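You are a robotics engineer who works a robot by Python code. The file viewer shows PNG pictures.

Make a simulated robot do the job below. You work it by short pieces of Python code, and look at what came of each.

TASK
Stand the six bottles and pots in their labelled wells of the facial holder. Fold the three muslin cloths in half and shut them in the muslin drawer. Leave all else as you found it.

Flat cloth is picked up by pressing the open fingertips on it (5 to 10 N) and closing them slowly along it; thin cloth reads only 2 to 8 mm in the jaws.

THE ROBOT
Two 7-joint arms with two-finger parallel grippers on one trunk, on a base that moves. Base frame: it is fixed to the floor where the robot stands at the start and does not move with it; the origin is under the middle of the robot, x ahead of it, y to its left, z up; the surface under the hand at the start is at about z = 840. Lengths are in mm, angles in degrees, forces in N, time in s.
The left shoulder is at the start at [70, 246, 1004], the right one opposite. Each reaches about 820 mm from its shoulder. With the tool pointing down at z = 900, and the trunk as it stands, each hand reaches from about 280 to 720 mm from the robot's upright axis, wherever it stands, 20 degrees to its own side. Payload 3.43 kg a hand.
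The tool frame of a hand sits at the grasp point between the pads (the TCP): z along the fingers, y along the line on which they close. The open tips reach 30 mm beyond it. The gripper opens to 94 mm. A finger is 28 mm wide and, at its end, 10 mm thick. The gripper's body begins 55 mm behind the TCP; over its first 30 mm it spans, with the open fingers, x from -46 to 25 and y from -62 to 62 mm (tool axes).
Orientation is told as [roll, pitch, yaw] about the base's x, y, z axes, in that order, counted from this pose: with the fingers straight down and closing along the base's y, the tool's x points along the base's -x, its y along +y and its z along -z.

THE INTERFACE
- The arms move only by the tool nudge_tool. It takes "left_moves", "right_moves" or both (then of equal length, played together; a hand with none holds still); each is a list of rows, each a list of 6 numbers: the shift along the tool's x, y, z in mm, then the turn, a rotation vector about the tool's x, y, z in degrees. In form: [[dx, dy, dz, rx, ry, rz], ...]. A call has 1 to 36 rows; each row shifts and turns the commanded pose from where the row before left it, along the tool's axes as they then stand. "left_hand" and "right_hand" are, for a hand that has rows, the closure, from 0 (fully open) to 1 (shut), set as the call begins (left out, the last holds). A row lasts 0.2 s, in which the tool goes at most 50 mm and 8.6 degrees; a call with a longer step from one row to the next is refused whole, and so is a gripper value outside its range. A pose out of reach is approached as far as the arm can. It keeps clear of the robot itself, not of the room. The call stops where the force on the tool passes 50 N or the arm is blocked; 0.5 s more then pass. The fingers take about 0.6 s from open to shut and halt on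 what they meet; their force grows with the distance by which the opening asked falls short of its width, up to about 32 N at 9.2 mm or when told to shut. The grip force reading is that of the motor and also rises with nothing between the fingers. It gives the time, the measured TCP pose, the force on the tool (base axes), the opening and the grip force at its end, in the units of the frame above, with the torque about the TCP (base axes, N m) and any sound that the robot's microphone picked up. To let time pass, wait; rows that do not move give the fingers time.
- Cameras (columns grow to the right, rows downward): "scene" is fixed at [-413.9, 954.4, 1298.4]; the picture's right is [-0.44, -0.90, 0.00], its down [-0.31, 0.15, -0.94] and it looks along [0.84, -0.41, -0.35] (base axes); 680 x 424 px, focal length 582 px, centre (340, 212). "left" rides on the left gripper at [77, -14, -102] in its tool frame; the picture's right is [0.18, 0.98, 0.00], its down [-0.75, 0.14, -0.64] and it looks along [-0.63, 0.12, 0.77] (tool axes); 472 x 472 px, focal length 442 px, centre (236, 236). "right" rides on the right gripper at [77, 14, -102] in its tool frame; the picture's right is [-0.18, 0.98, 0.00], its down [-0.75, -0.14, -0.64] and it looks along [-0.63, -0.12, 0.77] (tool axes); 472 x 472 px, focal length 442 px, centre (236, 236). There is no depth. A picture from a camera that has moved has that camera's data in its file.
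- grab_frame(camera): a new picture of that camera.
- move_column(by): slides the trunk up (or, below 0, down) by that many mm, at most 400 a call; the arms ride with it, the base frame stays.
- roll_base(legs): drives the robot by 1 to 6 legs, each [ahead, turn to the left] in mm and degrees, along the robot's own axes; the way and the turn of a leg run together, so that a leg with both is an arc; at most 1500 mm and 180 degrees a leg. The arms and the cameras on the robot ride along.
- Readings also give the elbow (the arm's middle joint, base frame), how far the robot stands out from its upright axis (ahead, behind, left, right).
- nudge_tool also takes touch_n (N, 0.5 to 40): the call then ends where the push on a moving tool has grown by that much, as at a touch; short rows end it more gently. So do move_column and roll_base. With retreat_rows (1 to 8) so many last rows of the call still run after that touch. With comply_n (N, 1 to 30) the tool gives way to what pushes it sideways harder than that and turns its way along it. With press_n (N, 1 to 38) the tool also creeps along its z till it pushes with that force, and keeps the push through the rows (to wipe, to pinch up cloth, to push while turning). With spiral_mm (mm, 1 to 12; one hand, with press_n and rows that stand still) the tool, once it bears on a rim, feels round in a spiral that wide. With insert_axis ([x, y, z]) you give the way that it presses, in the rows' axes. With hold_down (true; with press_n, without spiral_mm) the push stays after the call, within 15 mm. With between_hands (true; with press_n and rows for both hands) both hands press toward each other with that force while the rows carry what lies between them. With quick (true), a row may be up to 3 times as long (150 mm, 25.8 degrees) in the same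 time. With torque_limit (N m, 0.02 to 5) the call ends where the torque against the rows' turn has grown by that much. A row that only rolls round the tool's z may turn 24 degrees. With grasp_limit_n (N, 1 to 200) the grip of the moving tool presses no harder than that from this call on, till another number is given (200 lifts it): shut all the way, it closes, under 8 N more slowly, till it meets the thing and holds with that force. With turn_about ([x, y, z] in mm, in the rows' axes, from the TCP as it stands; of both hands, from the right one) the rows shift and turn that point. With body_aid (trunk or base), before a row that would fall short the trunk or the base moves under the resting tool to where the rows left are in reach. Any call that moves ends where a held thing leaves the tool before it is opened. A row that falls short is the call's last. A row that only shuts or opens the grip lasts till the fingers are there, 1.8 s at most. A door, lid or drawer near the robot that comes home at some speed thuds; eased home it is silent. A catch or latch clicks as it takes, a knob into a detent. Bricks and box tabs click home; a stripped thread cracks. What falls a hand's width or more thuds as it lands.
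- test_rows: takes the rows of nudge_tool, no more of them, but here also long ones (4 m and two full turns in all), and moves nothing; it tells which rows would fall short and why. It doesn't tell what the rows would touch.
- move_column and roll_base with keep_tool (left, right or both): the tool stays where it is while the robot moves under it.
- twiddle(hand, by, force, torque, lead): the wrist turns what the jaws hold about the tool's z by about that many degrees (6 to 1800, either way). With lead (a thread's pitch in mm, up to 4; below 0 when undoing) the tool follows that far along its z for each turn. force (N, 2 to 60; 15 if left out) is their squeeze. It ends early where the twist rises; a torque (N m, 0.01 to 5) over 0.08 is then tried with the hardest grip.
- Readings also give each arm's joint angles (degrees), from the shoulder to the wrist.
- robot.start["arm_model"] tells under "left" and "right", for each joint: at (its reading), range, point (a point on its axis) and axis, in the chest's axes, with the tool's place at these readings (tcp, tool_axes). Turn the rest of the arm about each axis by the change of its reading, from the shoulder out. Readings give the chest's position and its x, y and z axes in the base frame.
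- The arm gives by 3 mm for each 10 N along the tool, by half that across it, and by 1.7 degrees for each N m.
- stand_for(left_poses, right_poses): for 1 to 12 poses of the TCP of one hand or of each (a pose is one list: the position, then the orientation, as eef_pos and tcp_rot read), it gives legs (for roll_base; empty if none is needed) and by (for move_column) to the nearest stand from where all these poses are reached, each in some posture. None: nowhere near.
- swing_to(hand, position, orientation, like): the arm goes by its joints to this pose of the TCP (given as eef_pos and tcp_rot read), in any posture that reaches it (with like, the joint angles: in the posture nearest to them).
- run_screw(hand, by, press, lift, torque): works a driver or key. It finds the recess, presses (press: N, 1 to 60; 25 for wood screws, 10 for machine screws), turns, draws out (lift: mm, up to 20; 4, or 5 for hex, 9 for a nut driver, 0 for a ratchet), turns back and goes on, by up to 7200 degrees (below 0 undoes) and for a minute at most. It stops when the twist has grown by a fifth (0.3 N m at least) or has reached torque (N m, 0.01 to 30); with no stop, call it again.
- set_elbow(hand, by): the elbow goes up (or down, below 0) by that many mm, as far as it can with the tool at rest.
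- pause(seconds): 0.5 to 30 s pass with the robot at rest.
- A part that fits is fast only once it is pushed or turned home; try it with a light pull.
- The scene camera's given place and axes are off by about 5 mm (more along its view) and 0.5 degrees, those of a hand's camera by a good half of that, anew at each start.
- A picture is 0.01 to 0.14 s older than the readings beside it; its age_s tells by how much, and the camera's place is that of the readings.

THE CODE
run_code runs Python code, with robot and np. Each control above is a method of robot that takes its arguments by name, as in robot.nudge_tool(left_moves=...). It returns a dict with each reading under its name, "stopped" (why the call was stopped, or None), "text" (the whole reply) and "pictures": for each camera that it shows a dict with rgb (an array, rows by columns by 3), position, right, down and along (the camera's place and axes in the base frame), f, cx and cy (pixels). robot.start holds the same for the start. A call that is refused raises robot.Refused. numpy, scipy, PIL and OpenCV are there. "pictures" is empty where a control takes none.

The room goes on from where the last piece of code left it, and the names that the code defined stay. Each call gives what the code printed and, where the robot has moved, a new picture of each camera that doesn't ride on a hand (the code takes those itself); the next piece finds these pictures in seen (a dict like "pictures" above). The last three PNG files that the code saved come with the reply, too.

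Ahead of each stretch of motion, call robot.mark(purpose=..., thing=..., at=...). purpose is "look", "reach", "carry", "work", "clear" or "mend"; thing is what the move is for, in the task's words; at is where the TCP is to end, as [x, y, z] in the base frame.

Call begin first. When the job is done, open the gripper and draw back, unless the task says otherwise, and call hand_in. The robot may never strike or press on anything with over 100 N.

Request:
begin()

```text
The code runs in /workdir/runs/start0.
time_s: 0.0
left_eef_pos: [348.7, 408.1, 974.8]
left_tcp_rot: [0.0, 0.1, -0.2]
left_force: [0.0, 0.0, 0.0]
left_moment: [0.0, 0.0, 0.0]
left_finger_gap: 94.1
left_grasp_force: 0.0
left_joint angles: [169.5, -19.8, -42.3, 121.1, 45.8, -78.4, -29.5]
left_elbow: [142.0, 167.0, 1275.0]
right_eef_pos: [567.0, 16.7, 961.6]
right_tcp_rot: [0.0, 0.0, 0.0]
right_force: [0.0, 0.0, 0.0]
right_moment: [0.0, 0.0, 0.0]
right_finger_gap: 94.1
right_grasp_force: 0.0
right_joint angles: [122.3, -1.4, 60.8, 55.1, 99.3, 106.0, -166.6]
right_elbow: [322.0, -213.0, 1146.0]
trunk travel left (down, up): [-584.0, 256.0]
robot x, y, heading: [-2.8, 1.1, -0.2]
stands out: [620.0, 270.0, 470.0, 310.0]
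chest position: [0.1, 0.1, 1003.8]
chest axes: [[1.0, 0.0, -0.0001], [0.0, 1.0, -0.0001], [0.0001, 0.0001, 1.0]]
at 0 s; pictures: scene
```

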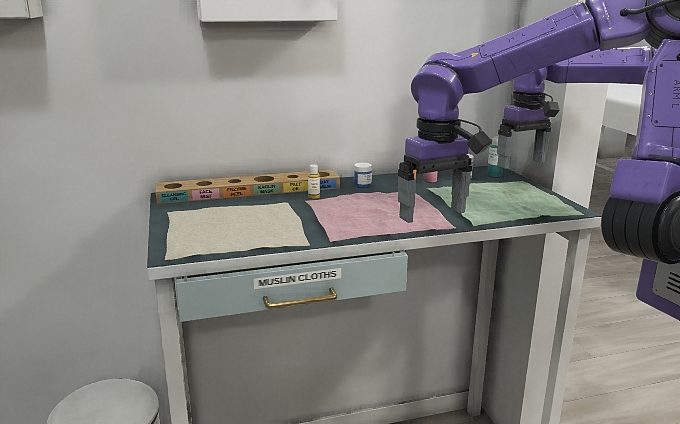

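```python
from PIL import Image
import json
print(robot.start.keys())
print(robot.start['arm_model'])
P={}
for c in ['scene','left','right']:
    r=robot.grab_frame(camera=c)
    p=r['pictures'][c]; P[c]=p
    print(c,{k:v for k,v in p.items() if k!='rgb'})
    im=Image.fromarray(p['rgb']); 
    im.resize((im.width*2,im.height*2),Image.LANCZOS).save(c+'.png')
print(r['text'])
```

```text
dict_keys(['stopped', 'text', 'time_s', 'left_eef_pos', 'left_tcp_rot', 'left_force', 'left_moment', 'left_finger_gap', 'left_grasp_force', 'left_joint angles', 'left_elbow', 'right_eef_pos', 'right_tcp_rot', 'right_force', 'right_moment', 'right_finger_gap', 'right_grasp_force', 'right_joint angles', 'right_elbow', 'trunk travel left (down, up)', 'robot x, y, heading', 'stands out', 'chest position', 'chest axes', 'pictures', 'arm_model'])
{'left': {'at': [169.55, -19.76, -42.3, 121.15, 45.84, -78.43, -29.49], 'range': [[-66.0, 170.0], [-23.0, 147.0], [-147.0, 147.0], [2.0, 144.0], [-164.0, 164.0], [-164.0, 164.0], [-172.0, 172.0]], 'point': [[69.9, 177.0, 0.1], [69.9, 246.2, 0.1], [84.7, 216.8, 80.5], [142.1, 167.0, 270.7], [219.1, 244.9, 252.6], [348.7, 408.0, 161.2], [348.6, 407.9, 106.2]], 'axis': [[0.0, -1.0, -0.0001], [-0.9834, 0.0, 0.1813], [-0.1706, 0.3382, -0.9255], [-0.6165, 0.6961, 0.368], [-0.5696, -0.717, 0.4019], [0.4247, -0.7548, 0.4999], [0.0016, 0.0005, 1.0]], 'slides': [False, False, False, False, False, False, False], 'tcp': [348.4, 407.9, -28.8], 'tool_axes': [[-1.0, 0.0032, 0.0016], [0.0032, 1.0, -0.0005], [-0.0016, -0.0005, -1.0]]}, 'right': {'at': [122.26, -1.4, 60.8, 55.1, 99.29, 106.03, -166.63], 'range': [[-66.0, 170.0], [-23.0, 147.0], [-147.0, 147.0], [2.0, 144.0], [-164.0, 164.0], [-164.0, 164.0], [-172.0, 172.0]], 'point': [[69.9, -177.2, 0.1], [69.9, -246.4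, 0.1], [143.3, -244.3, 46.4], [321.8, -213.4, 142.0], [411.3, -149.5, 157.7], [566.5, 16.5, 148.0], [566.5, 16.5, 93.0]], 'axis': [[0.0, -1.0, -0.0001], [0.5338, 0.0001, -0.8456], [0.8453, 0.0244, 0.5337], [-0.4761, 0.4876, 0.7318], [0.6824, 0.7298, -0.0423], [-0.1993, 0.8427, -0.5001], [0.0009, 0.0003, -1.0]], 'slides': [False, False, False, False, False, False, False], 'tcp': [566.7, 16.5, -42.0], 'tool_axes': [[-1.0, 0.0007, -0.0009], [0.0007, 1.0, 0.0003], [0.0009, 0.0003, -1.0]]}}
scene {'position': array([-413.9,  954.4, 1298.4]), 'right': array([-0.4358, -0.9001,  0.    ]), 'down': array([-0.3106,  0.1504, -0.9386]), 'along': array([ 0.8448, -0.409 , -0.3451]), 'f': 582.5, 'cx': 340.0, 'cy': 212.0, 'age_s': 0.052}
left {'position': array([ 270.7,  394.1, 1076.6]), 'right': array([-0.1798,  0.9837, -0.0014]), 'down': array([0.7552, 0.139 , 0.6406]), 'along': array([ 0.6304,  0.1142, -0.7679]), 'f': 442.2, 'cx': 236.0, 'cy': 236.0, 'age_s': 0.029}
right {'position': array([ 490.2,   32.9, 1064.5]), 'right': array([ 0.1858,  0.9826, -0.0011]), 'down': array([ 0.7526, -0.1417,  0.6431]), 'along': array([ 0.6317, -0.1204, -0.7658]), 'f': 442.2, 'cx': 236.0, 'cy': 236.0, 'age_s': 0.046}
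taken
at 0 s; pictures: scene.png, left.png, right.png
```

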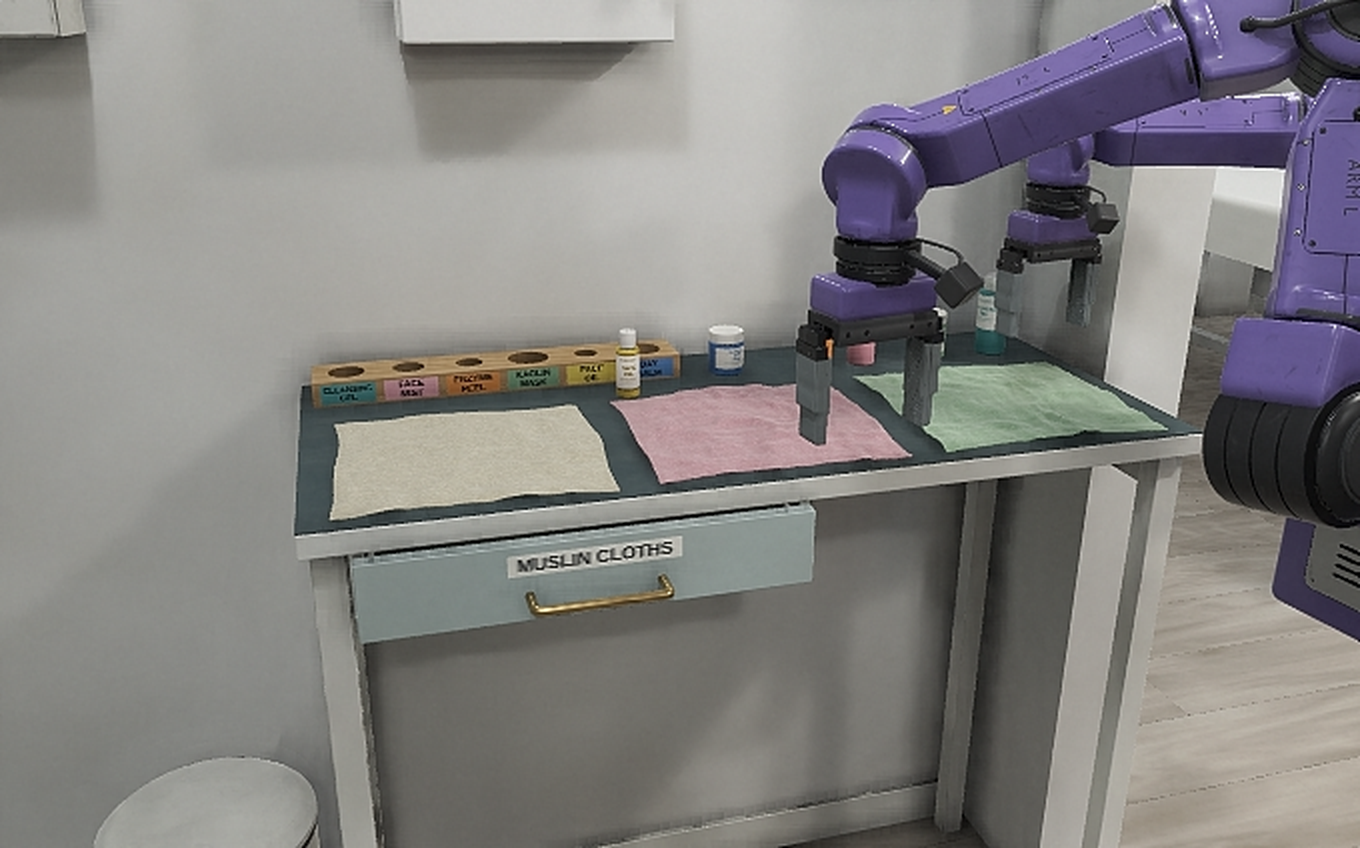

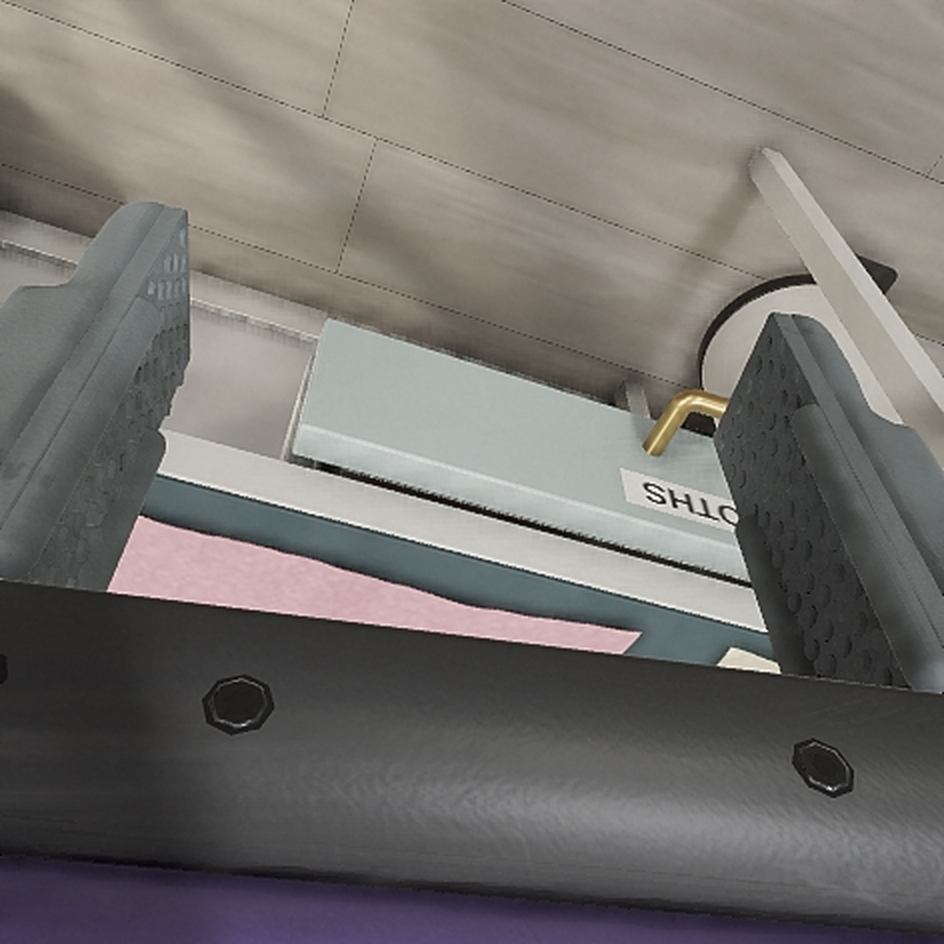

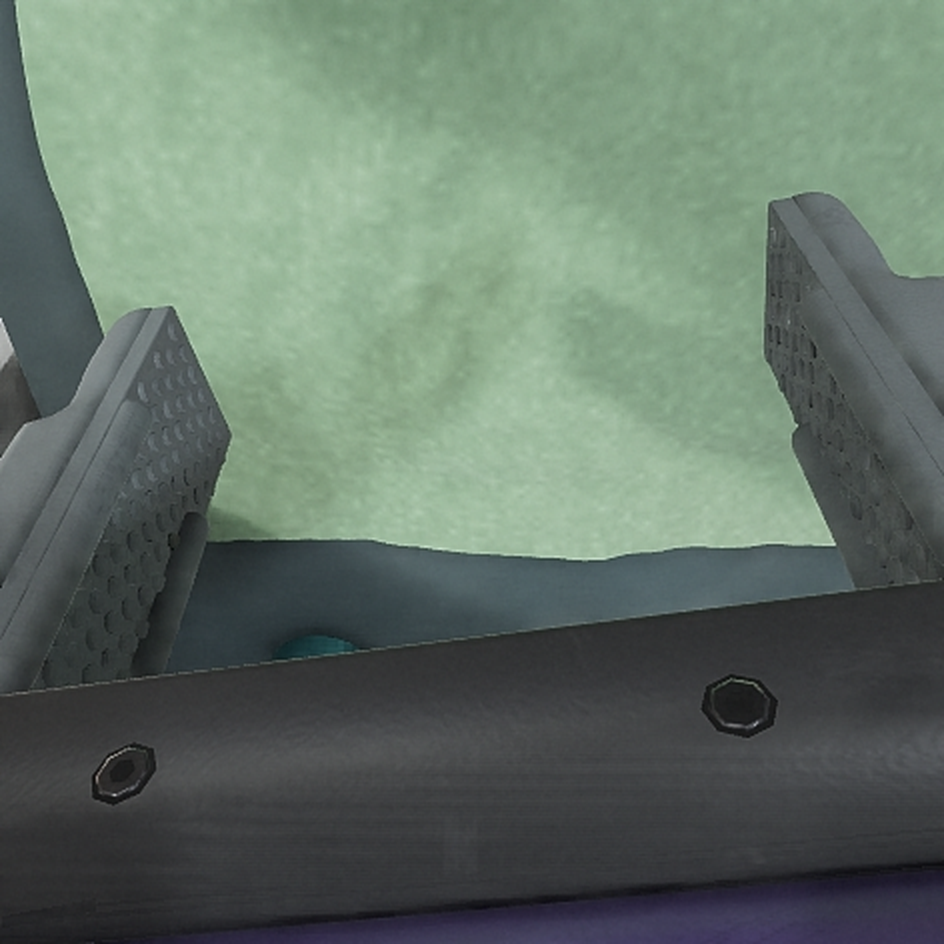

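```python
import cv2
def ray(p,u,v):
    d=np.array(p['along'])+np.array(p['right'])*(u-p['cx'])/p['f']+np.array(p['down'])*(v-p['cy'])/p['f']
    return np.array(p['position'],float),d/np.linalg.norm(d)
def onz(p,u,v,z):
    o,d=ray(p,u,v); return o+d*(z-o[2])/d[2]
def proj(p,X):
    X=np.array(X,float)-np.array(p['position']); z=X@p['along']
    return np.stack([p['cx']+p['f']*(X@p['right'])/z,p['cy']+p['f']*(X@p['down'])/z],-1)
def tri(rs):
    A=np.zeros((3,3));b=np.zeros(3)
    for o,d in rs:
        M=np.eye(3)-np.outer(d,d);A+=M;b+=M@o
    X=np.linalg.solve(A,b)
    return X,[np.linalg.norm(np.cross(X-o,d)) for o,d in rs]
def zoom(p,box,s,name,grid=10):
    rgb=p['rgb'] if isinstance(p,dict) else p
    x0,y0,x1,y1=box
    im=cv2.resize(np.ascontiguousarray(rgb[y0:y1,x0:x1]),None,fx=s,fy=s,interpolation=cv2.INTER_CUBIC)
    if grid:
        for x in range((x0//grid+1)*grid,x1,grid):
            X=int((x-x0)*s); cv2.line(im,(X,0),(X,8),(255,255,0),1); 
            if x%(2*grid)==0: cv2.putText(im,str(x),(X-12,20),0,0.4,(255,0,0),1)
        for y in range((y0//grid+1)*grid,y1,grid):
            Y=int((y-y0)*s); cv2.line(im,(0,Y),(8,Y),(255,255,0),1); 
            if y%(2*grid)==0: cv2.putText(im,str(y),(10,Y+4),0,0.4,(255,0,0),1)
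    Image.fromarray(im).save(name)
S0=P['scene']
# average several frames to cut grain
fr=[robot.grab_frame(camera='scene')['pictures']['scene']['rgb'].astype(float) for i in range(8)]
S0=dict(S0); S0['rgb']=np.mean(fr,0).round().astype(np.uint8)
zoom(S0,(140,150,350,280),7,'a.png')
zoom(S0,(335,120,615,250),5,'b.png')
zoom(S0,(140,220,440,340),5,'c.png')
for n,uv in dict(tFL=(147,267),tBL=(151,194),tFR=(601,216),tBR=(511,169),c1a=(168,211),c1b=(289,203),c1c=(310,245),c1d=(165,259),c2a=(305,201),c2c=(455,228),c2d=(330,241),c3a=(427,189),c3b=(526,182),c3c=(584,215),c3d=(474,226),oil=(314,197),balm=(363,186),pink=(430,180),gel=(495,175)).items():
    print(n,onz(S0,*uv,840).round(0))
```

```text
tFL [601. 852. 840.]
tBL [1030.  778.  840.]
tFR [ 430. -103.  840.]
tBR [ 816. -183.  840.]
c1a [886. 763. 840.]
c1b [817. 493. 840.]
c1c [564. 547. 840.]
c1d [622. 817. 840.]
c2a [814. 453. 840.]
c2c [513. 234. 840.]
c2d [565. 503. 840.]
c3a [765. 137. 840.]
c3b [ 701. -133.  840.]
c3c [452. -74. 840.]
c3d [505. 191. 840.]
oil [832. 422. 840.]
balm [858. 272. 840.]
pink [827.  86. 840.]
gel [ 788. -102.  840.]
at 0 s; pictures: a.png, b.png, c.png
```

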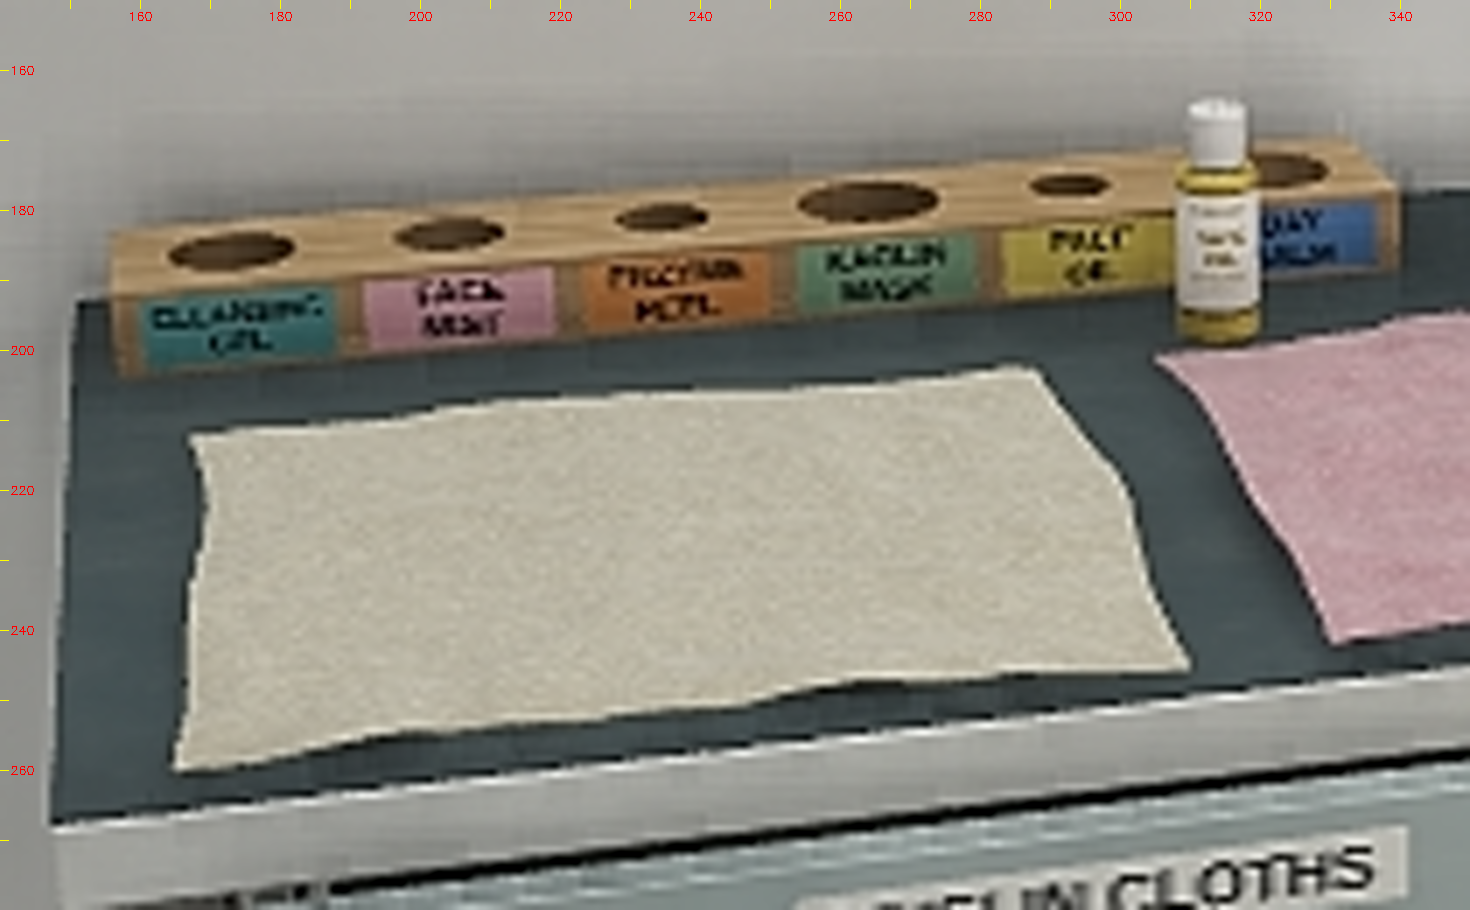

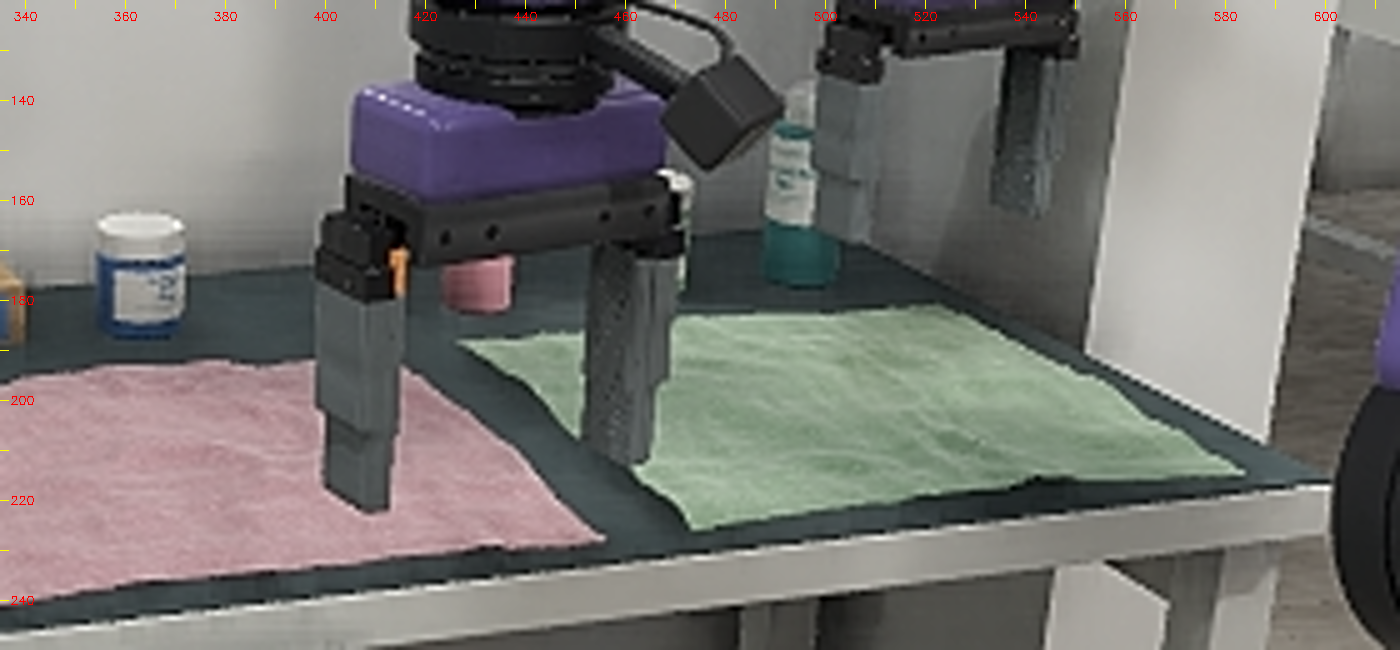

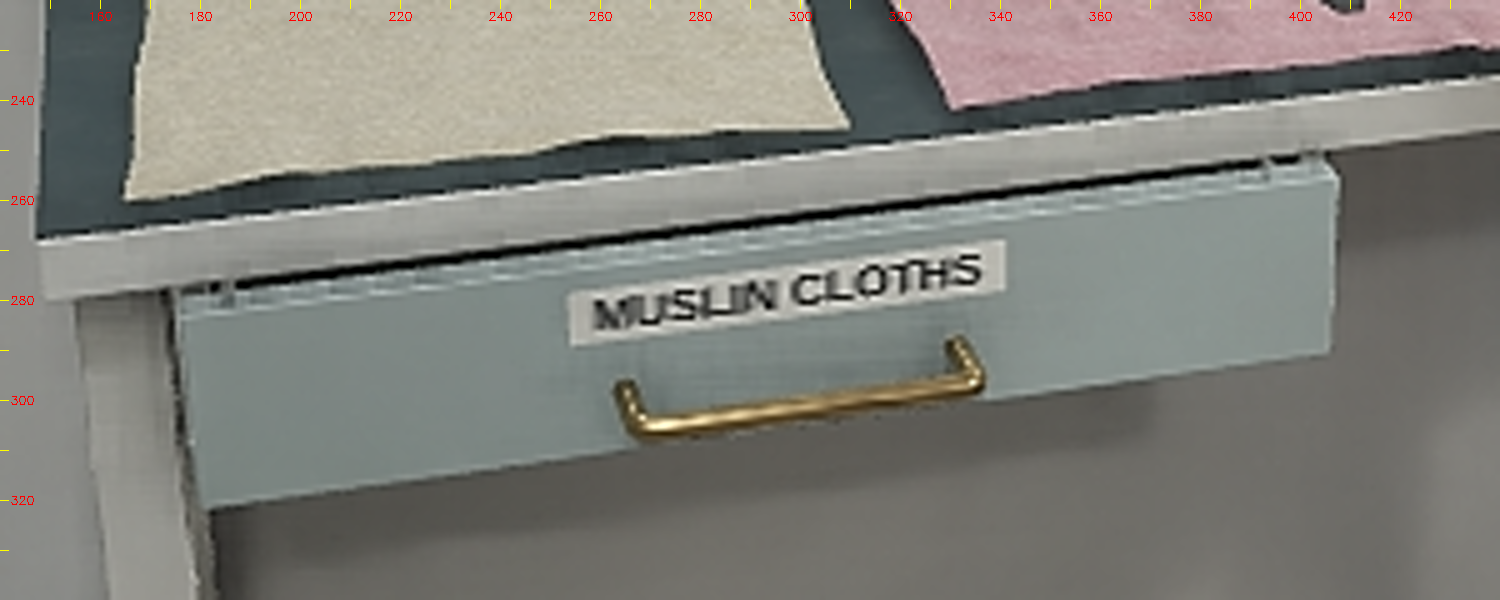

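```python
L0=P['left'];R0=P['right']
for n,a,b in [('c2d',(330.3,241.9),(321,316)),('c1c',(310,245.7),(365.5,323.5)),('drawer BR',(405.8,290.3),(164.5,159)),('drawer TR',(407.8,255.2),(149,213)),('handle root R',(331.3,289),(326,225)),('label BR',(341,278.5),(309.5,234))]:
    X,e=tri([ray(S0,*a),ray(L0,*b)]);print(n,X.round(1),np.round(e,1))
A=onz(S0,147.3,268,840);B=onz(S0,601,216.8,840);print(A,B)
ang=np.arctan2(A[0]-B[0],A[1]-B[1]);print(np.degrees(ang))
a=onz(L0,80,237,840);b=onz(L0,384,325,840);print(a,b,np.degrees(np.arctan2(b[0]-a[0],b[1]-a[1])))
U=np.array([np.cos(ang),-np.sin(ang),0]);V=np.array([np.sin(ang),np.cos(ang),0]);Z=np.array([0,0,1.])
TM=np.stack([U,V,Z])
def toT(X): return np.asarray(X,float)@TM.T
def toB(X): return np.asarray(X,float)@TM
def onplane(p,u,v,n,c):
    o,d=ray(p,u,v); return o+d*(c-o@n)/(d@n)
for n,uv in dict(tFL=(147.3,268),tBL=(151,193),tFR=(601,216.8),tBR=(505,166),tBm=(400,173),hFL=(157.3,204),hFR=(339.5,188.3),oil=(314,197.3),balm=(363.3,185.3),pink=(430.5,180.5),gel=(495.3,175)).items():
    print(n,toT(onz(S0,*uv,840)).round(0))
uh=toT(onz(S0,157.3,204,840))[0]
print('holder top',toT(onplane(S0,156,193,U,uh)),toT(onplane(S0,339.8,177,U,uh)))
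for n,uv in dict(gel=(173,185.8),mist=(204.3,183.4),peel=(234.6,181),kao=(264,178.7),oil=(292.8,176.4),balm=(321,174.2)).items():
    print(n,toT(onz(S0,*uv,872)).round(0))
print('cabinet',[toT(onplane(S0,*uv,U,uu)).round(0) for uv in [(200,21),(337,20)] for uu in (700,780,880)], toT(onplane(S0,203,32,U,880)))
print('pillar',[toT(onplane(S0,*uv,V,vv)).round(0) for uv in [(553,190),(590,205)] for vv in (-50,-100)])
r=robot.stand_for(right_poses=[list(toB([793,38,930]))+[0,0,-10],list(toB([810,880,930]))+[0,0,-10]]);print(r['text'])
```

```text
c2d [534.9 513.2 847.2] [4.8 4.8]
c1c [540.8 553.9 844.3] [4.9 4.9]
drawer BR [477.3 370.1 738.2] [4. 4.]
drawer TR [479.2 368.1 815. ] [3.9 3.9]
handle root R [508.  523.3 759.9] [4.8 4.8]
label BR [505.1 503.8 780.1] [4.4 4.4]
[596.02595859 852.49863158 840.        ] [426.6418481  -99.33298999 840.        ]
10.090494030448006
[485.5478095  322.27682993 840.        ] [537.93031679 568.52802368 840.        ] 12.008948851424734
tFL [437. 944. 840.]
tBL [886. 947. 840.]
tFR [437. -23. 840.]
tBR [868. -37. 840.]
tBm [883. 282. 840.]
hFL [796. 931. 840.]
hFR [795. 482. 840.]
oil [743. 562. 840.]
balm [803. 416. 840.]
pink [795. 230. 840.]
gel [794.  37. 840.]
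holder top [795.56982588 930.60625121 867.44217398] [795.56982588 481.37176377 869.99703939]
gel [828. 891. 872.]
mist [827. 817. 872.]
peel [827. 744. 872.]
kao [827. 670. 872.]
oil [827. 597. 872.]
balm [826. 523. 872.]
cabinet [array([ 700.,  803., 1254.]), array([ 780.,  799., 1251.]), array([ 880.,  794., 1248.]), array([ 700.,  515., 1254.]), array([ 780.,  492., 1251.]), array([ 880.,  465., 1247.])] [ 880.          789.31430959 1223.53232933]
pillar [array([653., -50., 833.]), array([ 720., -100.,  808.]), array([510., -50., 841.]), array([ 569., -100.,  816.])]
legs: [[0.0, 49.4], [691.5, 0.0], [0.0, -19.4]]
by: 100.0
at 0 s; pictures: scene
```

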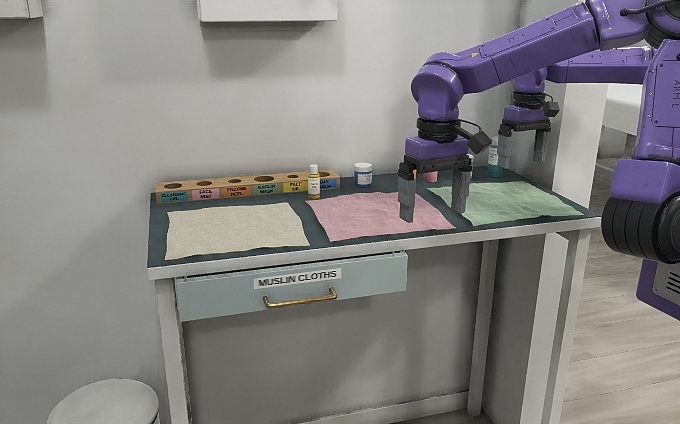

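```python
from scipy.spatial.transform import Rotation as Rot, Slerp
from scipy.optimize import least_squares
RZ0=np.diag([-1.,1,-1])
def Rof(rpy): return Rot.from_euler('xyz',rpy,degrees=True).as_matrix()@RZ0
def rpyof(R): return Rot.from_matrix(R@RZ0).as_euler('xyz',degrees=True)
AM=robot.start['arm_model']
def fk(h,q,full=False):
    m=AM[h];R=np.eye(3);t=np.zeros(3);pts=[];axs=[]
    for i in range(7):
        p=np.array(m['point'][i]);a=np.array(m['axis'][i]);a=a/np.linalg.norm(a)
        pts.append(R@p+t);axs.append(R@a)
        Ri=Rot.from_rotvec(a*np.radians(q[i]-m['at'][i])).as_matrix()
        t=t+R@(p-Ri@p);R=R@Ri
    X=R@np.array(m['tcp'])+t;Rt=R@np.array(m['tool_axes']).T
    return (X,Rt,np.array(pts),np.array(axs)) if full else (X,Rt)
def ik(h,X,R,q0,it=60):
    q=np.array(q0,float);rg=np.array(AM[h]['range']);mid=rg.mean(1);half=(rg[:,1]-rg[:,0])/2
    for k in range(it):
        x,r,pts,axs=fk(h,q,True)
        e=np.r_[X-x,200*Rot.from_matrix(R@r.T).as_rotvec()]
        J=np.vstack([np.cross(axs,x-pts).T,200*axs.T])
        Jp=J.T@np.linalg.inv(J@J.T+25*np.eye(6))
        n=-0.15*((q-mid)/half)**7
        dq=Jp@e+(np.eye(7)-Jp@J)@n*(k<it-8)
        dq*=min(1,0.25/max(1e-9,np.abs(dq).max()))
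        q=np.clip(q+np.degrees(dq),rg[:,0]+1,rg[:,1]-1)
    x,r,pts,axs=fk(h,q,True)
    return q,np.linalg.norm(X-x),pts
TH=-np.degrees(ang)   # heading of the table's normal
def RT(yaw=0,tilt=0,roll=0): return Rof([roll,-tilt,TH+yaw])
def chest(u,v,th,zc):
    return toB([u,v,zc]),Rot.from_euler('z',TH+th,degrees=True).as_matrix()
for (u,v,th,zc) in [(120,589,45,1004),(120,589,45,1100),(130,640,30,1080),(110,540,60,1080)]:
    c,Rc=chest(u,v,th,zc);q=AM['right']['at'];print((u,v,th,zc))
    for T in [(640,800,990),(640,420,990),(803,416,905),(827,523,910),(794,130,905),(794,37,945),(720,400,985),(827,891,985),(827,891,945)]:
        q,e,pts=ik('right',Rc.T@(toB(T)-c),Rc.T@RT(0,25),q)
        print('  ',T,q.round(0),round(e,1),'elbow',toT(c+Rc@pts[3]).round(0))
for uv in [(637,297),(648,258),(680,320),(680,170)]:
    print(uv,[onplane(S0,*uv,np.array([0,1.,0]),yy).round(0) for yy in (0,100,200)])
zoom(S0,(540,0,680,424),2,'a.png',20);zoom(S0,(0,0,360,80),4,'b.png',20)
```

```text
(120, 589, 45, 1004)
   (640, 800, 990) [ 141.   39.   56.  105.   69.  106. -115.] 0.0 elbow [ 575.  465. 1180.]
   (640, 420, 990) [  84.  136.  130.  140.   63.  114. -166.] 0.0 elbow [ 362.  176. 1043.]
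   (803, 416, 905) [  66.  119.  118.  115.   60.   87. -159.] 0.0 elbow [ 462.  205. 1064.]
   (827, 523, 910) [  87.   95.  106.  108.   39.  107. -157.] 0.0 elbow [ 550.  260. 1012.]
   (794, 130, 905) [  66.  136.  102.   84.   89.   73. -171.] 0.1 elbow [ 383.  188. 1086.]
   (794, 37, 945) [  65.  128.  107.   57.   90.   86. -171.] 0.2 elbow [ 419.  193. 1079.]
   (720, 400, 985) [  70.  133.  129.  126.   67.   99. -166.] 0.0 elbow [ 390.  188. 1084.]
   (827, 891, 985) [ 108.   20.   81.   40.   45.  110. -152.] 0.0 elbow [ 584.  606. 1086.]
   (827, 891, 945) [ 111.   21.   66.   46.   61.   99. -143.] 0.0 elbow [ 588.  596. 1091.]
(120, 589, 45, 1100)
   (640, 800, 990) [ 135.   38.   48.  111.   68.   91. -100.] 0.0 elbow [ 587.  480. 1258.]
   (640, 420, 990) [  87.  143.  107.  143.   55.   97. -157.] 39.0 elbow [ 332.  174. 1119.]
   (803, 416, 905) [  68.  117.  101.  116.   55.   72. -148.] 0.0 elbow [ 470.  206. 1145.]
   (827, 523, 910) [  77.   97.   99.  110.   43.   87. -143.] 0.0 elbow [ 546.  255. 1106.]
   (794, 130, 905) [  72.  133.   88.   86.   90.   59. -171.] 0.1 elbow [ 391.  182. 1153.]
   (794, 37, 945) [  77.  128.   91.   62.   90.   74. -171.] 0.1 elbow [ 412.  183. 1135.]
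   (720, 400, 985) [  69.  135.  112.  133.   64.   80. -154.] 0.0 elbow [ 381.  187. 1179.]
   (827, 891, 985) [  97.   25.   86.   51.   40.  103. -142.] 0.0 elbow [ 605.  587. 1133.]
   (827, 891, 945) [ 100.   25.   73.   52.   53.   92. -134.] 0.0 elbow [ 605.  587. 1137.]
(130, 640, 30, 1080)
   (640, 800, 990) [ 133.   26.   56.  106.   73.   88. -106.] 0.0 elbow [ 547.  477. 1253.]
   (640, 420, 990) [  88.  120.  110.  142.   53.  103. -159.] 0.0 elbow [ 343.  172. 1095.]
   (803, 416, 905) [  83.   96.   96.  109.   48.   84. -158.] 0.0 elbow [ 458.  209. 1083.]
   (827, 523, 910) [ 101.   78.   78.  103.   45.   89. -148.] 0.0 elbow [ 530.  267. 1091.]
   (794, 130, 905) [  63.  114.  103.   79.   87.   65. -171.] 0.1 elbow [ 386.  184. 1127.]
   (794, 37, 945) [  62.  107.  110.   54.   89.   78. -171.] 0.2 elbow [ 415.  191. 1117.]
   (720, 400, 985) [  69.  113.  121.  126.   58.   91. -160.] 0.0 elbow [ 385.  183. 1127.]
   (827, 891, 985) [  99.    3.   86.   34.   46.  100. -150.] 0.0 elbow [ 556.  617. 1123.]
   (827, 891, 945) [ 100.    4.   73.   37.   60.   91. -143.] 0.0 elbow [ 559.  612. 1120.]
(110, 540, 60, 1080)
   (640, 800, 990) [ 142.   56.   44.  115.   57.  106. -106.] 0.0 elbow [ 620.  473. 1207.]
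   (640, 420, 990) [ 105.  146.  107.  143.   42.  121. -171.] 45.6 elbow [ 409.  195. 1031.]
   (803, 416, 905) [  69.  136.   97.  119.   61.   69. -149.] 0.0 elbow [ 464.  215. 1151.]
   (827, 523, 910) [  65.  118.  107.  114.   53.   80. -139.] 0.0 elbow [ 544.  260. 1135.]
   (794, 130, 905) [  74.  146.   84.   87.   91.   62. -171.] 41.4 elbow [ 412.  198. 1140.]
   (794, 37, 945) [  79.  145.   89.   62.   90.   77. -171.] 0.2 elbow [ 417.  195. 1122.]
   (720, 400, 985) [  89.  146.  106.  134.   53.   99. -166.] 26.5 elbow [ 407.  191. 1093.]
   (827, 891, 985) [ 103.   45.   81.   59.   40.  106. -140.] 0.0 elbow [ 627.  579. 1126.]
   (827, 891, 945) [ 106.   44.   68.   61.   52.   96. -132.] 0.0 elbow [ 627.  578. 1131.]
(637, 297) [array([237.,   0., 755.]), array([169., 100., 812.]), array([101., 200., 869.])]
(648, 258) [array([231.,  -0., 840.]), array([163., 100., 888.]), array([ 96., 200., 936.])]
(680, 320) [array([147.,   0., 752.]), array([ 88., 100., 809.]), array([ 30., 200., 866.])]
(680, 170) [array([ 205.,    0., 1018.]), array([ 140.,  100., 1048.]), array([  75.,  200., 1077.])]
at 0 s; pictures: a.png, b.png
```

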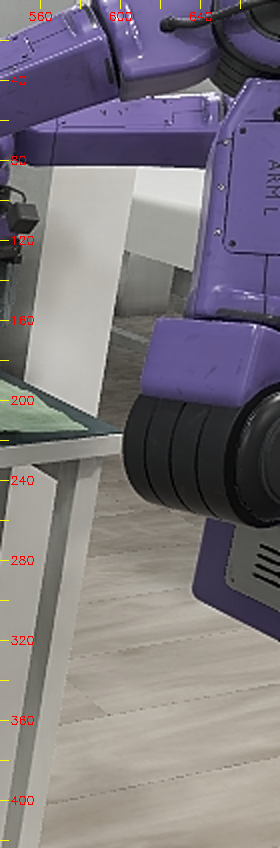

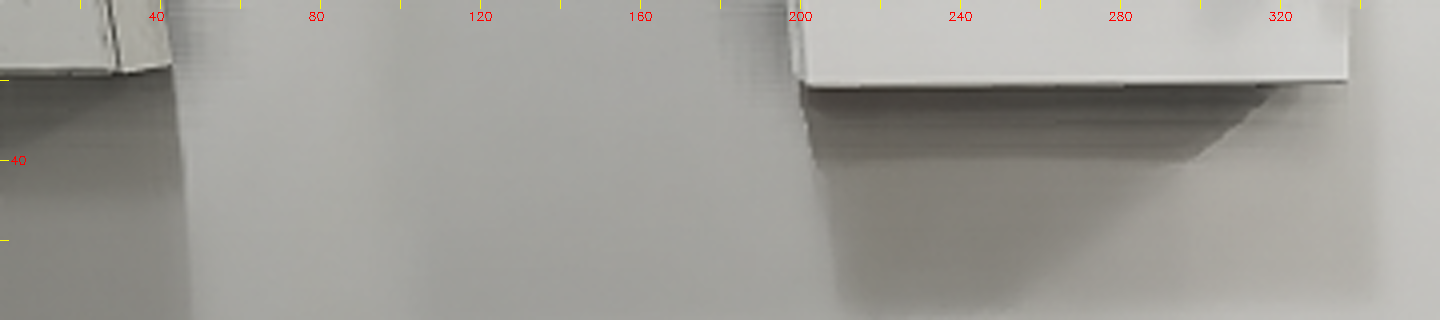

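```python
ST={'r':robot.start}
def upd(r):
    if 'left_eef_pos' in r: ST['r']=r
    return r
def cur(h):
    r=ST['r'];return np.array(r[h+'_eef_pos'],float),Rof(r[h+'_tcp_rot'])
def path(starts,wps,v=220,w=38,sm=0.4):
    # starts: {h:(p,R)}; wps: list of dict(h:(p,R), optional v)
    hs=list(starts);T=[0];K={h:[starts[h]] for h in hs}
    for wp in wps:
        t=wp.get('t',0.02)
        for h in hs:
            a=K[h][-1];b=wp.get(h,a);b=(np.array(b[0],float),a[1] if b[1] is None else b[1]);K[h].append(b)
            t=max(t,np.linalg.norm(b[0]-a[0])/wp.get('v',v),np.degrees(Rot.from_matrix(b[1]@a[1].T).magnitude())/wp.get('w',w))
        T.append(T[-1]+t)
    n=max(1,int(np.ceil((T[-1]+sm)/0.2-1e-6)));sc=(n*0.2-sm)/T[-1];T=np.array(T)*sc
    out={}
    for h in hs:
        ps=np.array([k[0] for k in K[h]]);sl=Slerp(T,Rot.from_matrix([k[1] for k in K[h]]));o=[]
        for i in range(1,n+1):
            ts=np.clip(i*0.2-np.linspace(0,sm,15),0,T[-1])
            o.append((np.array([np.interp(ts,T,ps[:,j]).mean() for j in range(3)]),sl(ts).mean().as_matrix()))
        out[h]=o
    return out
def torows(s,seq):
    p,R=s;rows=[]
    for p2,R2 in seq:
        rows.append([float(x) for x in np.r_[R.T@(p2-p),np.degrees(Rot.from_matrix(R.T@R2).as_rotvec())]]);p,R=p2,R2
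    return rows
def mk(wps,**k):
    hs=[h for h in('left','right') if any(h in w for w in wps)]
    st={h:cur(h) for h in hs};o=path(st,wps,**k)
    return {h+'_moves':torows(st[h],o[h]) for h in hs}
def show(r,hs=('left','right')):
    print('t',r['time_s'],'stopped:',r['stopped'],'| base',r['robot x, y, heading'],'chest z',r['chest position'][2])
    for h in hs:
        rp=np.array(r[h+'_tcp_rot']);print(' ',h,'T',toT(r[h+'_eef_pos']).round(1),'rot',rp,'F',toT(r[h+'_force']).round(1),'gap',r[h+'_finger_gap'],'grip',r[h+'_grasp_force'],'q',np.round(r[h+'_joint angles']),'elbow',toT(r[h+'_elbow']).round(0))
    for l in r['text'].split('\n'):
        if not any(l.startswith(s) for s in('left_','right_','time_s','trunk','robot x','stands','chest')): print('  >',l)
def go(wps,v=220,w=38,sm=0.4,quiet=False,**kw):
    m=mk(wps,v=v,w=w,sm=sm);r=upd(robot.nudge_tool(**m,**kw))
    if not quiet: show(r,[h[:-6] for h in m])
    return r
def test(wps,**k):
    r=robot.test_rows(**mk(wps,**k));print(r['text'])
PICS={}
def snap(c,name=None,n=3,save=None,s=2):
    ps=[robot.grab_frame(camera=c)['pictures'][c] for i in range(n)]
    p=dict(ps[-1]);p['rgb']=np.mean([q['rgb'].astype(float) for q in ps],0).round().astype(np.uint8)
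    if c!='scene': p['tool']=cur(c);p['gap']=ST['r'][c+'_finger_gap']
    p['cam']=c
    if name: PICS[name]=p
    if save: zoom(p,(0,0,p['rgb'].shape[1],p['rgb'].shape[0]),s,save,20)
    return p
wp=[dict(left=([370,230,985],Rof([0,0,-90])),right=([440,-50,1000],Rof([0,-25,-28])))]
test(wp)
```

```text
left hand would fall short: row 1, 2, 3, 4, 5, 6, 7 (row 1: the arm would meet the robot's body; short by 4.0 mm and 2.0 degrees; another posture of the arm reaches the last pose; with body_aid the robot looks for a place from which the rows are in reach)
at 0 s; pictures: scene
```

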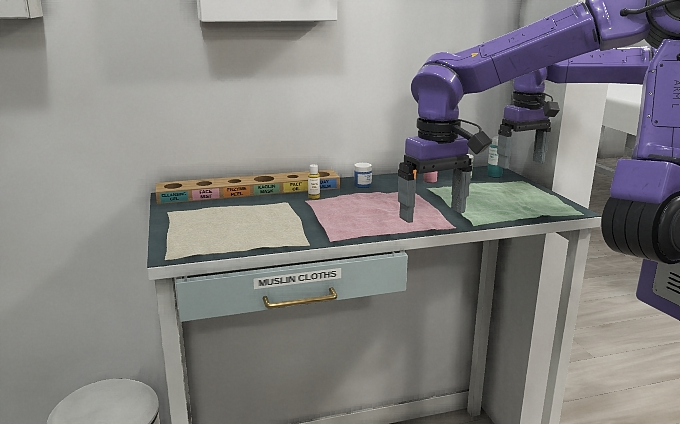

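```python
rng=np.random.default_rng(0)
def allik(h,X,R,n=30):
    rg=np.array(AM[h]['range']);S=[]
    for i in range(n):
        q,e,pts=ik(h,np.array(X,float),R,rg[:,0]+(rg[:,1]-rg[:,0])*rng.uniform(.15,.85,7),it=90)
        if e<1 and np.degrees(Rot.from_matrix(fk(h,q)[1]@R.T).magnitude())<1 and all(np.abs(q-s[0]).max()>25 for s in S): S.append((q,pts[3]))
    return S
for X in [(400,260,-20),(550,115,-134)]:
    print(X)
    for q,e in allik('left',X,Rof([0,0,-90])): print('  ',q.round(0),e.round(0))
for tgt in ([420,280,975],[450,260,975],[430,300,950],[480,250,960]):
    print(tgt);test([dict(left=(tgt,Rof([0,0,-90])))])
test([dict(right=([440,-50,1000],Rof([0,-25,-28])))])
```

```text
(400, 260, -20)
   [ -39.  115. -117.  119.   75.  122.   98.] [172. 498. 106.]
   [ 109.   67.   99.  119.  -16. -140.   20.] [200. 502.  51.]
   [ 139.   66.   66.  119.  -20. -124.    4.] [174. 498. 102.]
   [120.  67.  87. 119.  62. 134.  94.] [191. 502.  68.]
   [145.  64.  59. 119.  78. 120.  99.] [168. 496. 113.]
   [ -39.  115. -117.  119.  -20. -122.    3.] [172. 498. 106.]
(550, 115, -134)
   [ 103.   30.   81.   85.  -44. -108.   -2.] [329. 367.  56.]
   [126.  21.  49.  85. 103.  84. 111.] [307. 328. 147.]
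   [128.  19.  46.  85. -26. -82. -22.] [304. 321. 156.]
   [ 97.  31.  89.  85.  58. 115. 107.] [332. 369.  33.]
[420, 280, 975]
left hand would fall short: row 2, 3, 4 (row 2: the arm would meet the robot's body; short by 9.0 mm and 5.0 degrees; another posture of the arm reaches the last pose; with body_aid the robot looks for a place from which the rows are in reach)
[450, 260, 975]
left hand would fall short: row 2, 3, 4 (row 2: the arm would meet the robot's body; short by 11.0 mm and 5.0 degrees; another posture of the arm reaches the last pose; with body_aid the robot looks for a place from which the rows are in reach)
[430, 300, 950]
left hand would fall short: row 2, 3 (row 2: the arm would meet the robot's body; short by 8.0 mm and 5.0 degrees; another posture of the arm reaches the last pose; with body_aid the robot looks for a place from which the rows are in reach)
[480, 250, 960]
left hand would fall short: row 2, 3 (row 2: the arm would meet the robot's body; short by 13.0 mm and 5.0 degrees; another posture of the arm reaches the last pose; with body_aid the robot looks for a place from which the rows are in reach)
every row is in reach
at 0 s; pictures: scene
```

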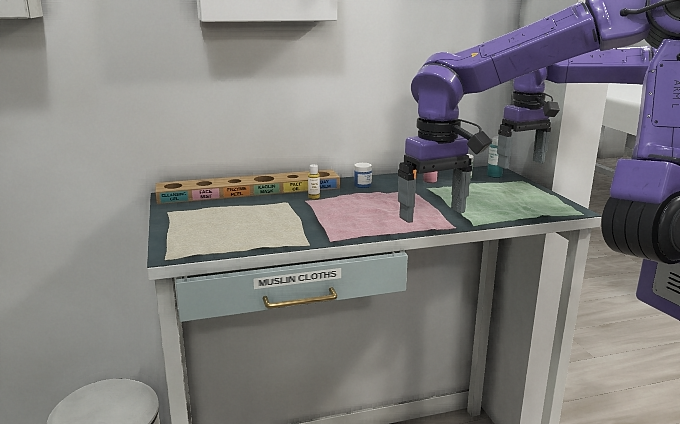

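```python
robot.mark(purpose='reach',thing='face oil bottle',at=[float(x) for x in toB([567,972,962])])
r=upd(robot.roll_base(legs=[[0,67.8]]));show(r);print(r['stands out'])
snap('left','l1',save='a.png');snap('right','r1',save='b.png');p=snap('scene','s1',n=6);zoom(p,(290,110,620,260),4,'c.png')
```

```text
t 3.5 stopped: None | base [0.0, 0.0, 68.3] chest z 1003.8
  left T [-330.2  423.5  975.1] rot [-0.1  0.1 68.2] F [-0.5  0.1  0.4] gap 94.1 grip 0.1 q [170. -20. -42. 121.  46. -78. -29.] elbow [-135.  173. 1275.]
  right T [ 96.7 559.1 961.2] rot [ 0.   0.  68.4] F [-0.4 -0.3  0.7] gap 94.1 grip 0.1 q [ 122.   -2.   61.   55.   99.  106. -167.] elbow [ 273.  273. 1145.]
[620.0, 270.0, 470.0, 310.0]
at 4 s; pictures: scene, a.png, b.png, c.png
```

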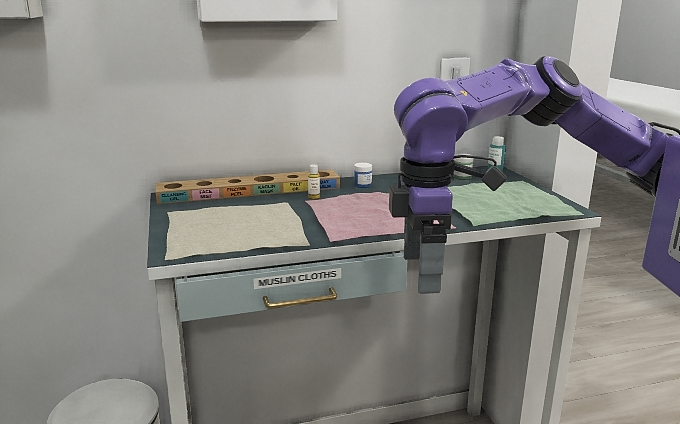

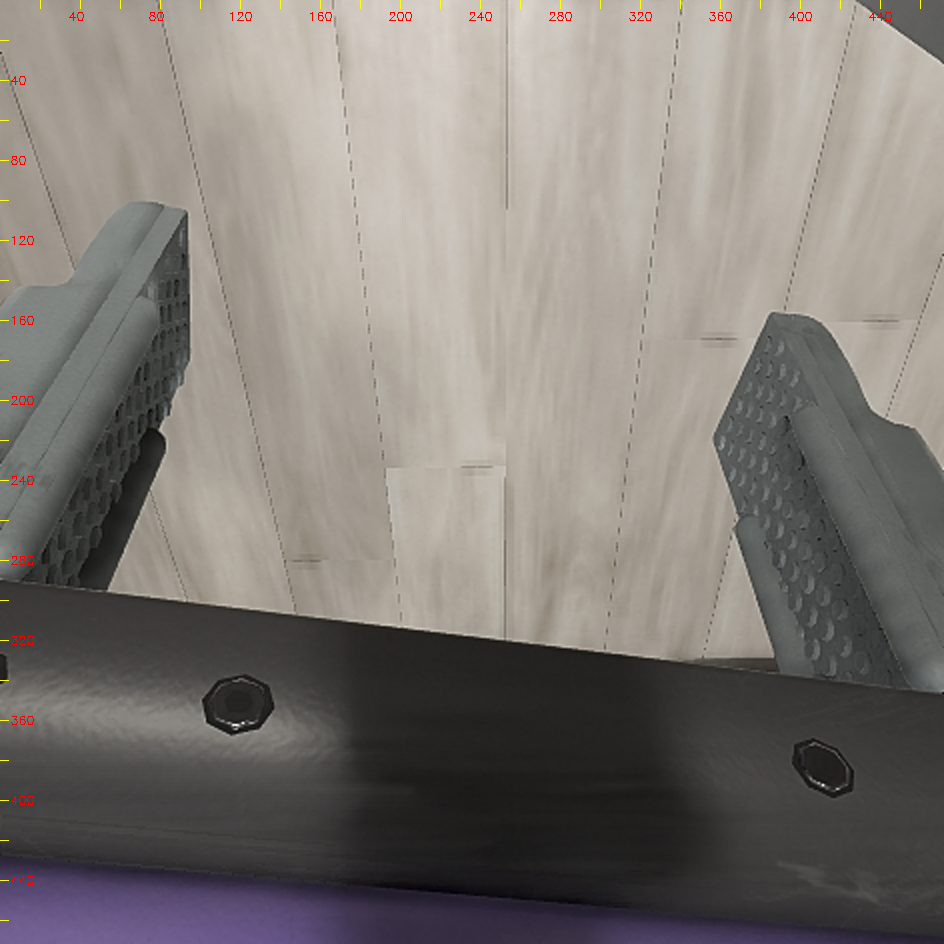

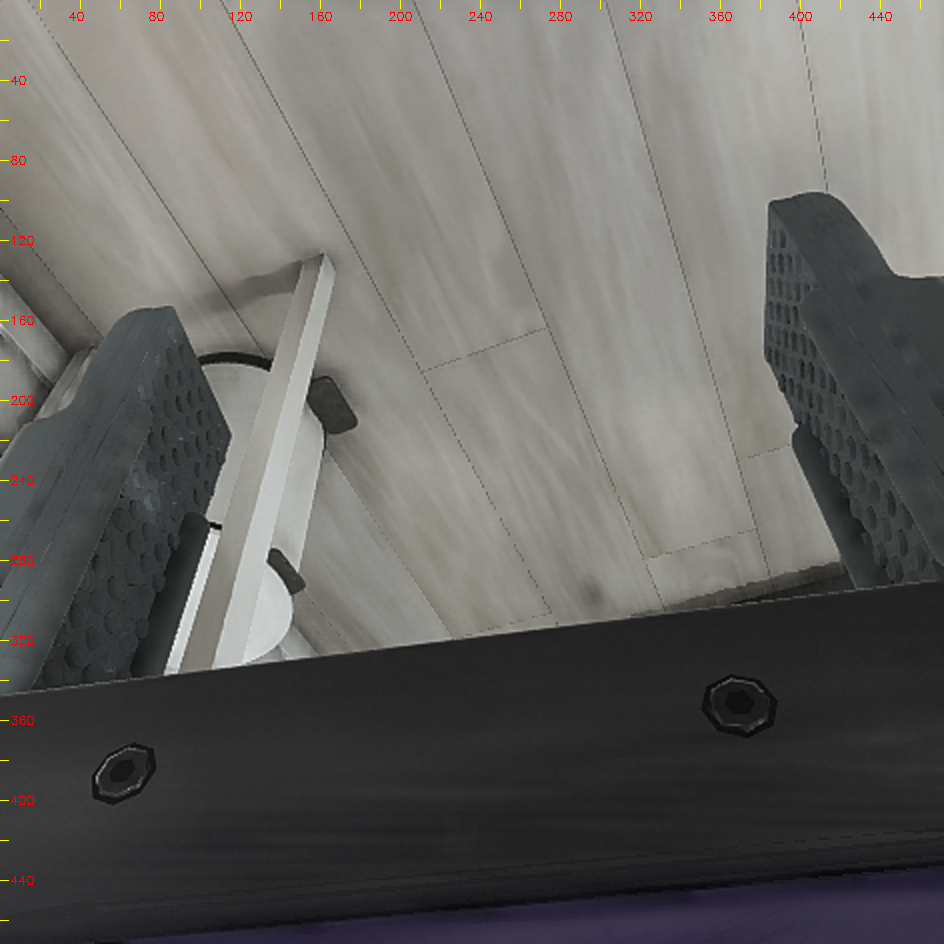

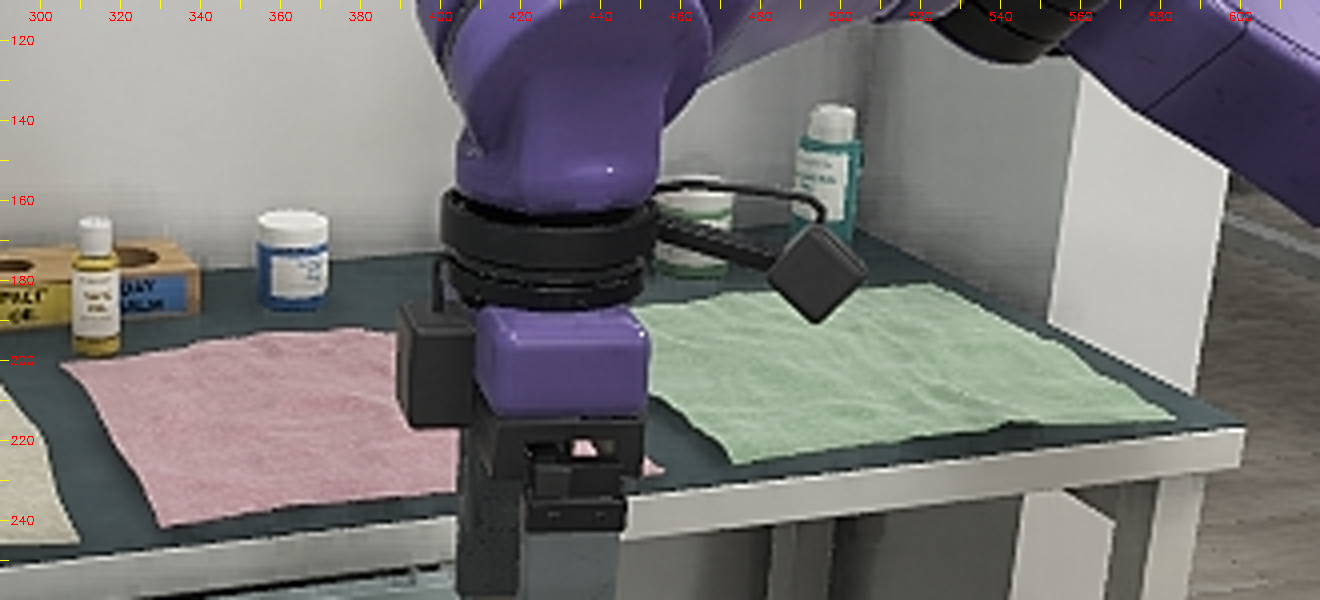

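```python
for n,uv in [('l1',(430,0)),('l1',(472,32)),('l1',(360,330)),('r1',(380,290)),('r1',(163,128)),('r1',(165,200))]:
    print(n,uv,toT(onz(PICS[n],*uv,0)).round(0),toT(onz(PICS[n],*uv,500)).round(0))
print('switch',toT(onplane(S0,455,68,U,885)))
```

```text
l1 (430, 0) [-752.  576.    0.] [-557.  469.  500.]
l1 (472, 32) [-865.  645.    0.] [-618.  506.  500.]
l1 (360, 330) [-780. 1721.    0.] [-572. 1082.  500.]
r1 (380, 290) [  32. 1729.    0.] [  49. 1146.  500.]
r1 (163, 128) [443. 900.   0.] [266. 707. 500.]
r1 (165, 200) [ 546. 1105.    0.] [321. 815. 500.]
switch [ 885.          134.32326871 1121.29693625]
at 4 s; pictures: none, as the robot has not moved
```

```python
r=upd(robot.roll_base(legs=[[622,0],[0,-40.3]]));show(r);print(r['stands out'],toT(r['robot x, y, heading'][:2]+[0]))
snap('left','l2');snap('right','r2',save='b.png');p=snap('scene','s2',n=4,save='c.png')
```

```text
t 9.0 stopped: None | base [222.1, 576.6, 28.6] chest z 1003.8
  left T [ 138.4 1143.2  974.6] rot [-0.1  0.1 28.2] F [0.1 0.4 0.1] gap 94.1 grip 0.0 q [170. -20. -42. 121.  46. -78. -29.] elbow [ 126.  826. 1275.]
  right T [552.4 972.2 961.1] rot [ 0.   0.  28.3] F [-0.5  0.6 -0.1] gap 94.1 grip 0.1 q [ 122.   -2.   61.   55.   99.  106. -167.] elbow [ 504.  639. 1145.]
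[620.0, 270.0, 470.0, 310.0] [117.64234392 606.59397369   0.        ]
at 9 s; pictures: scene, b.png, c.png
```

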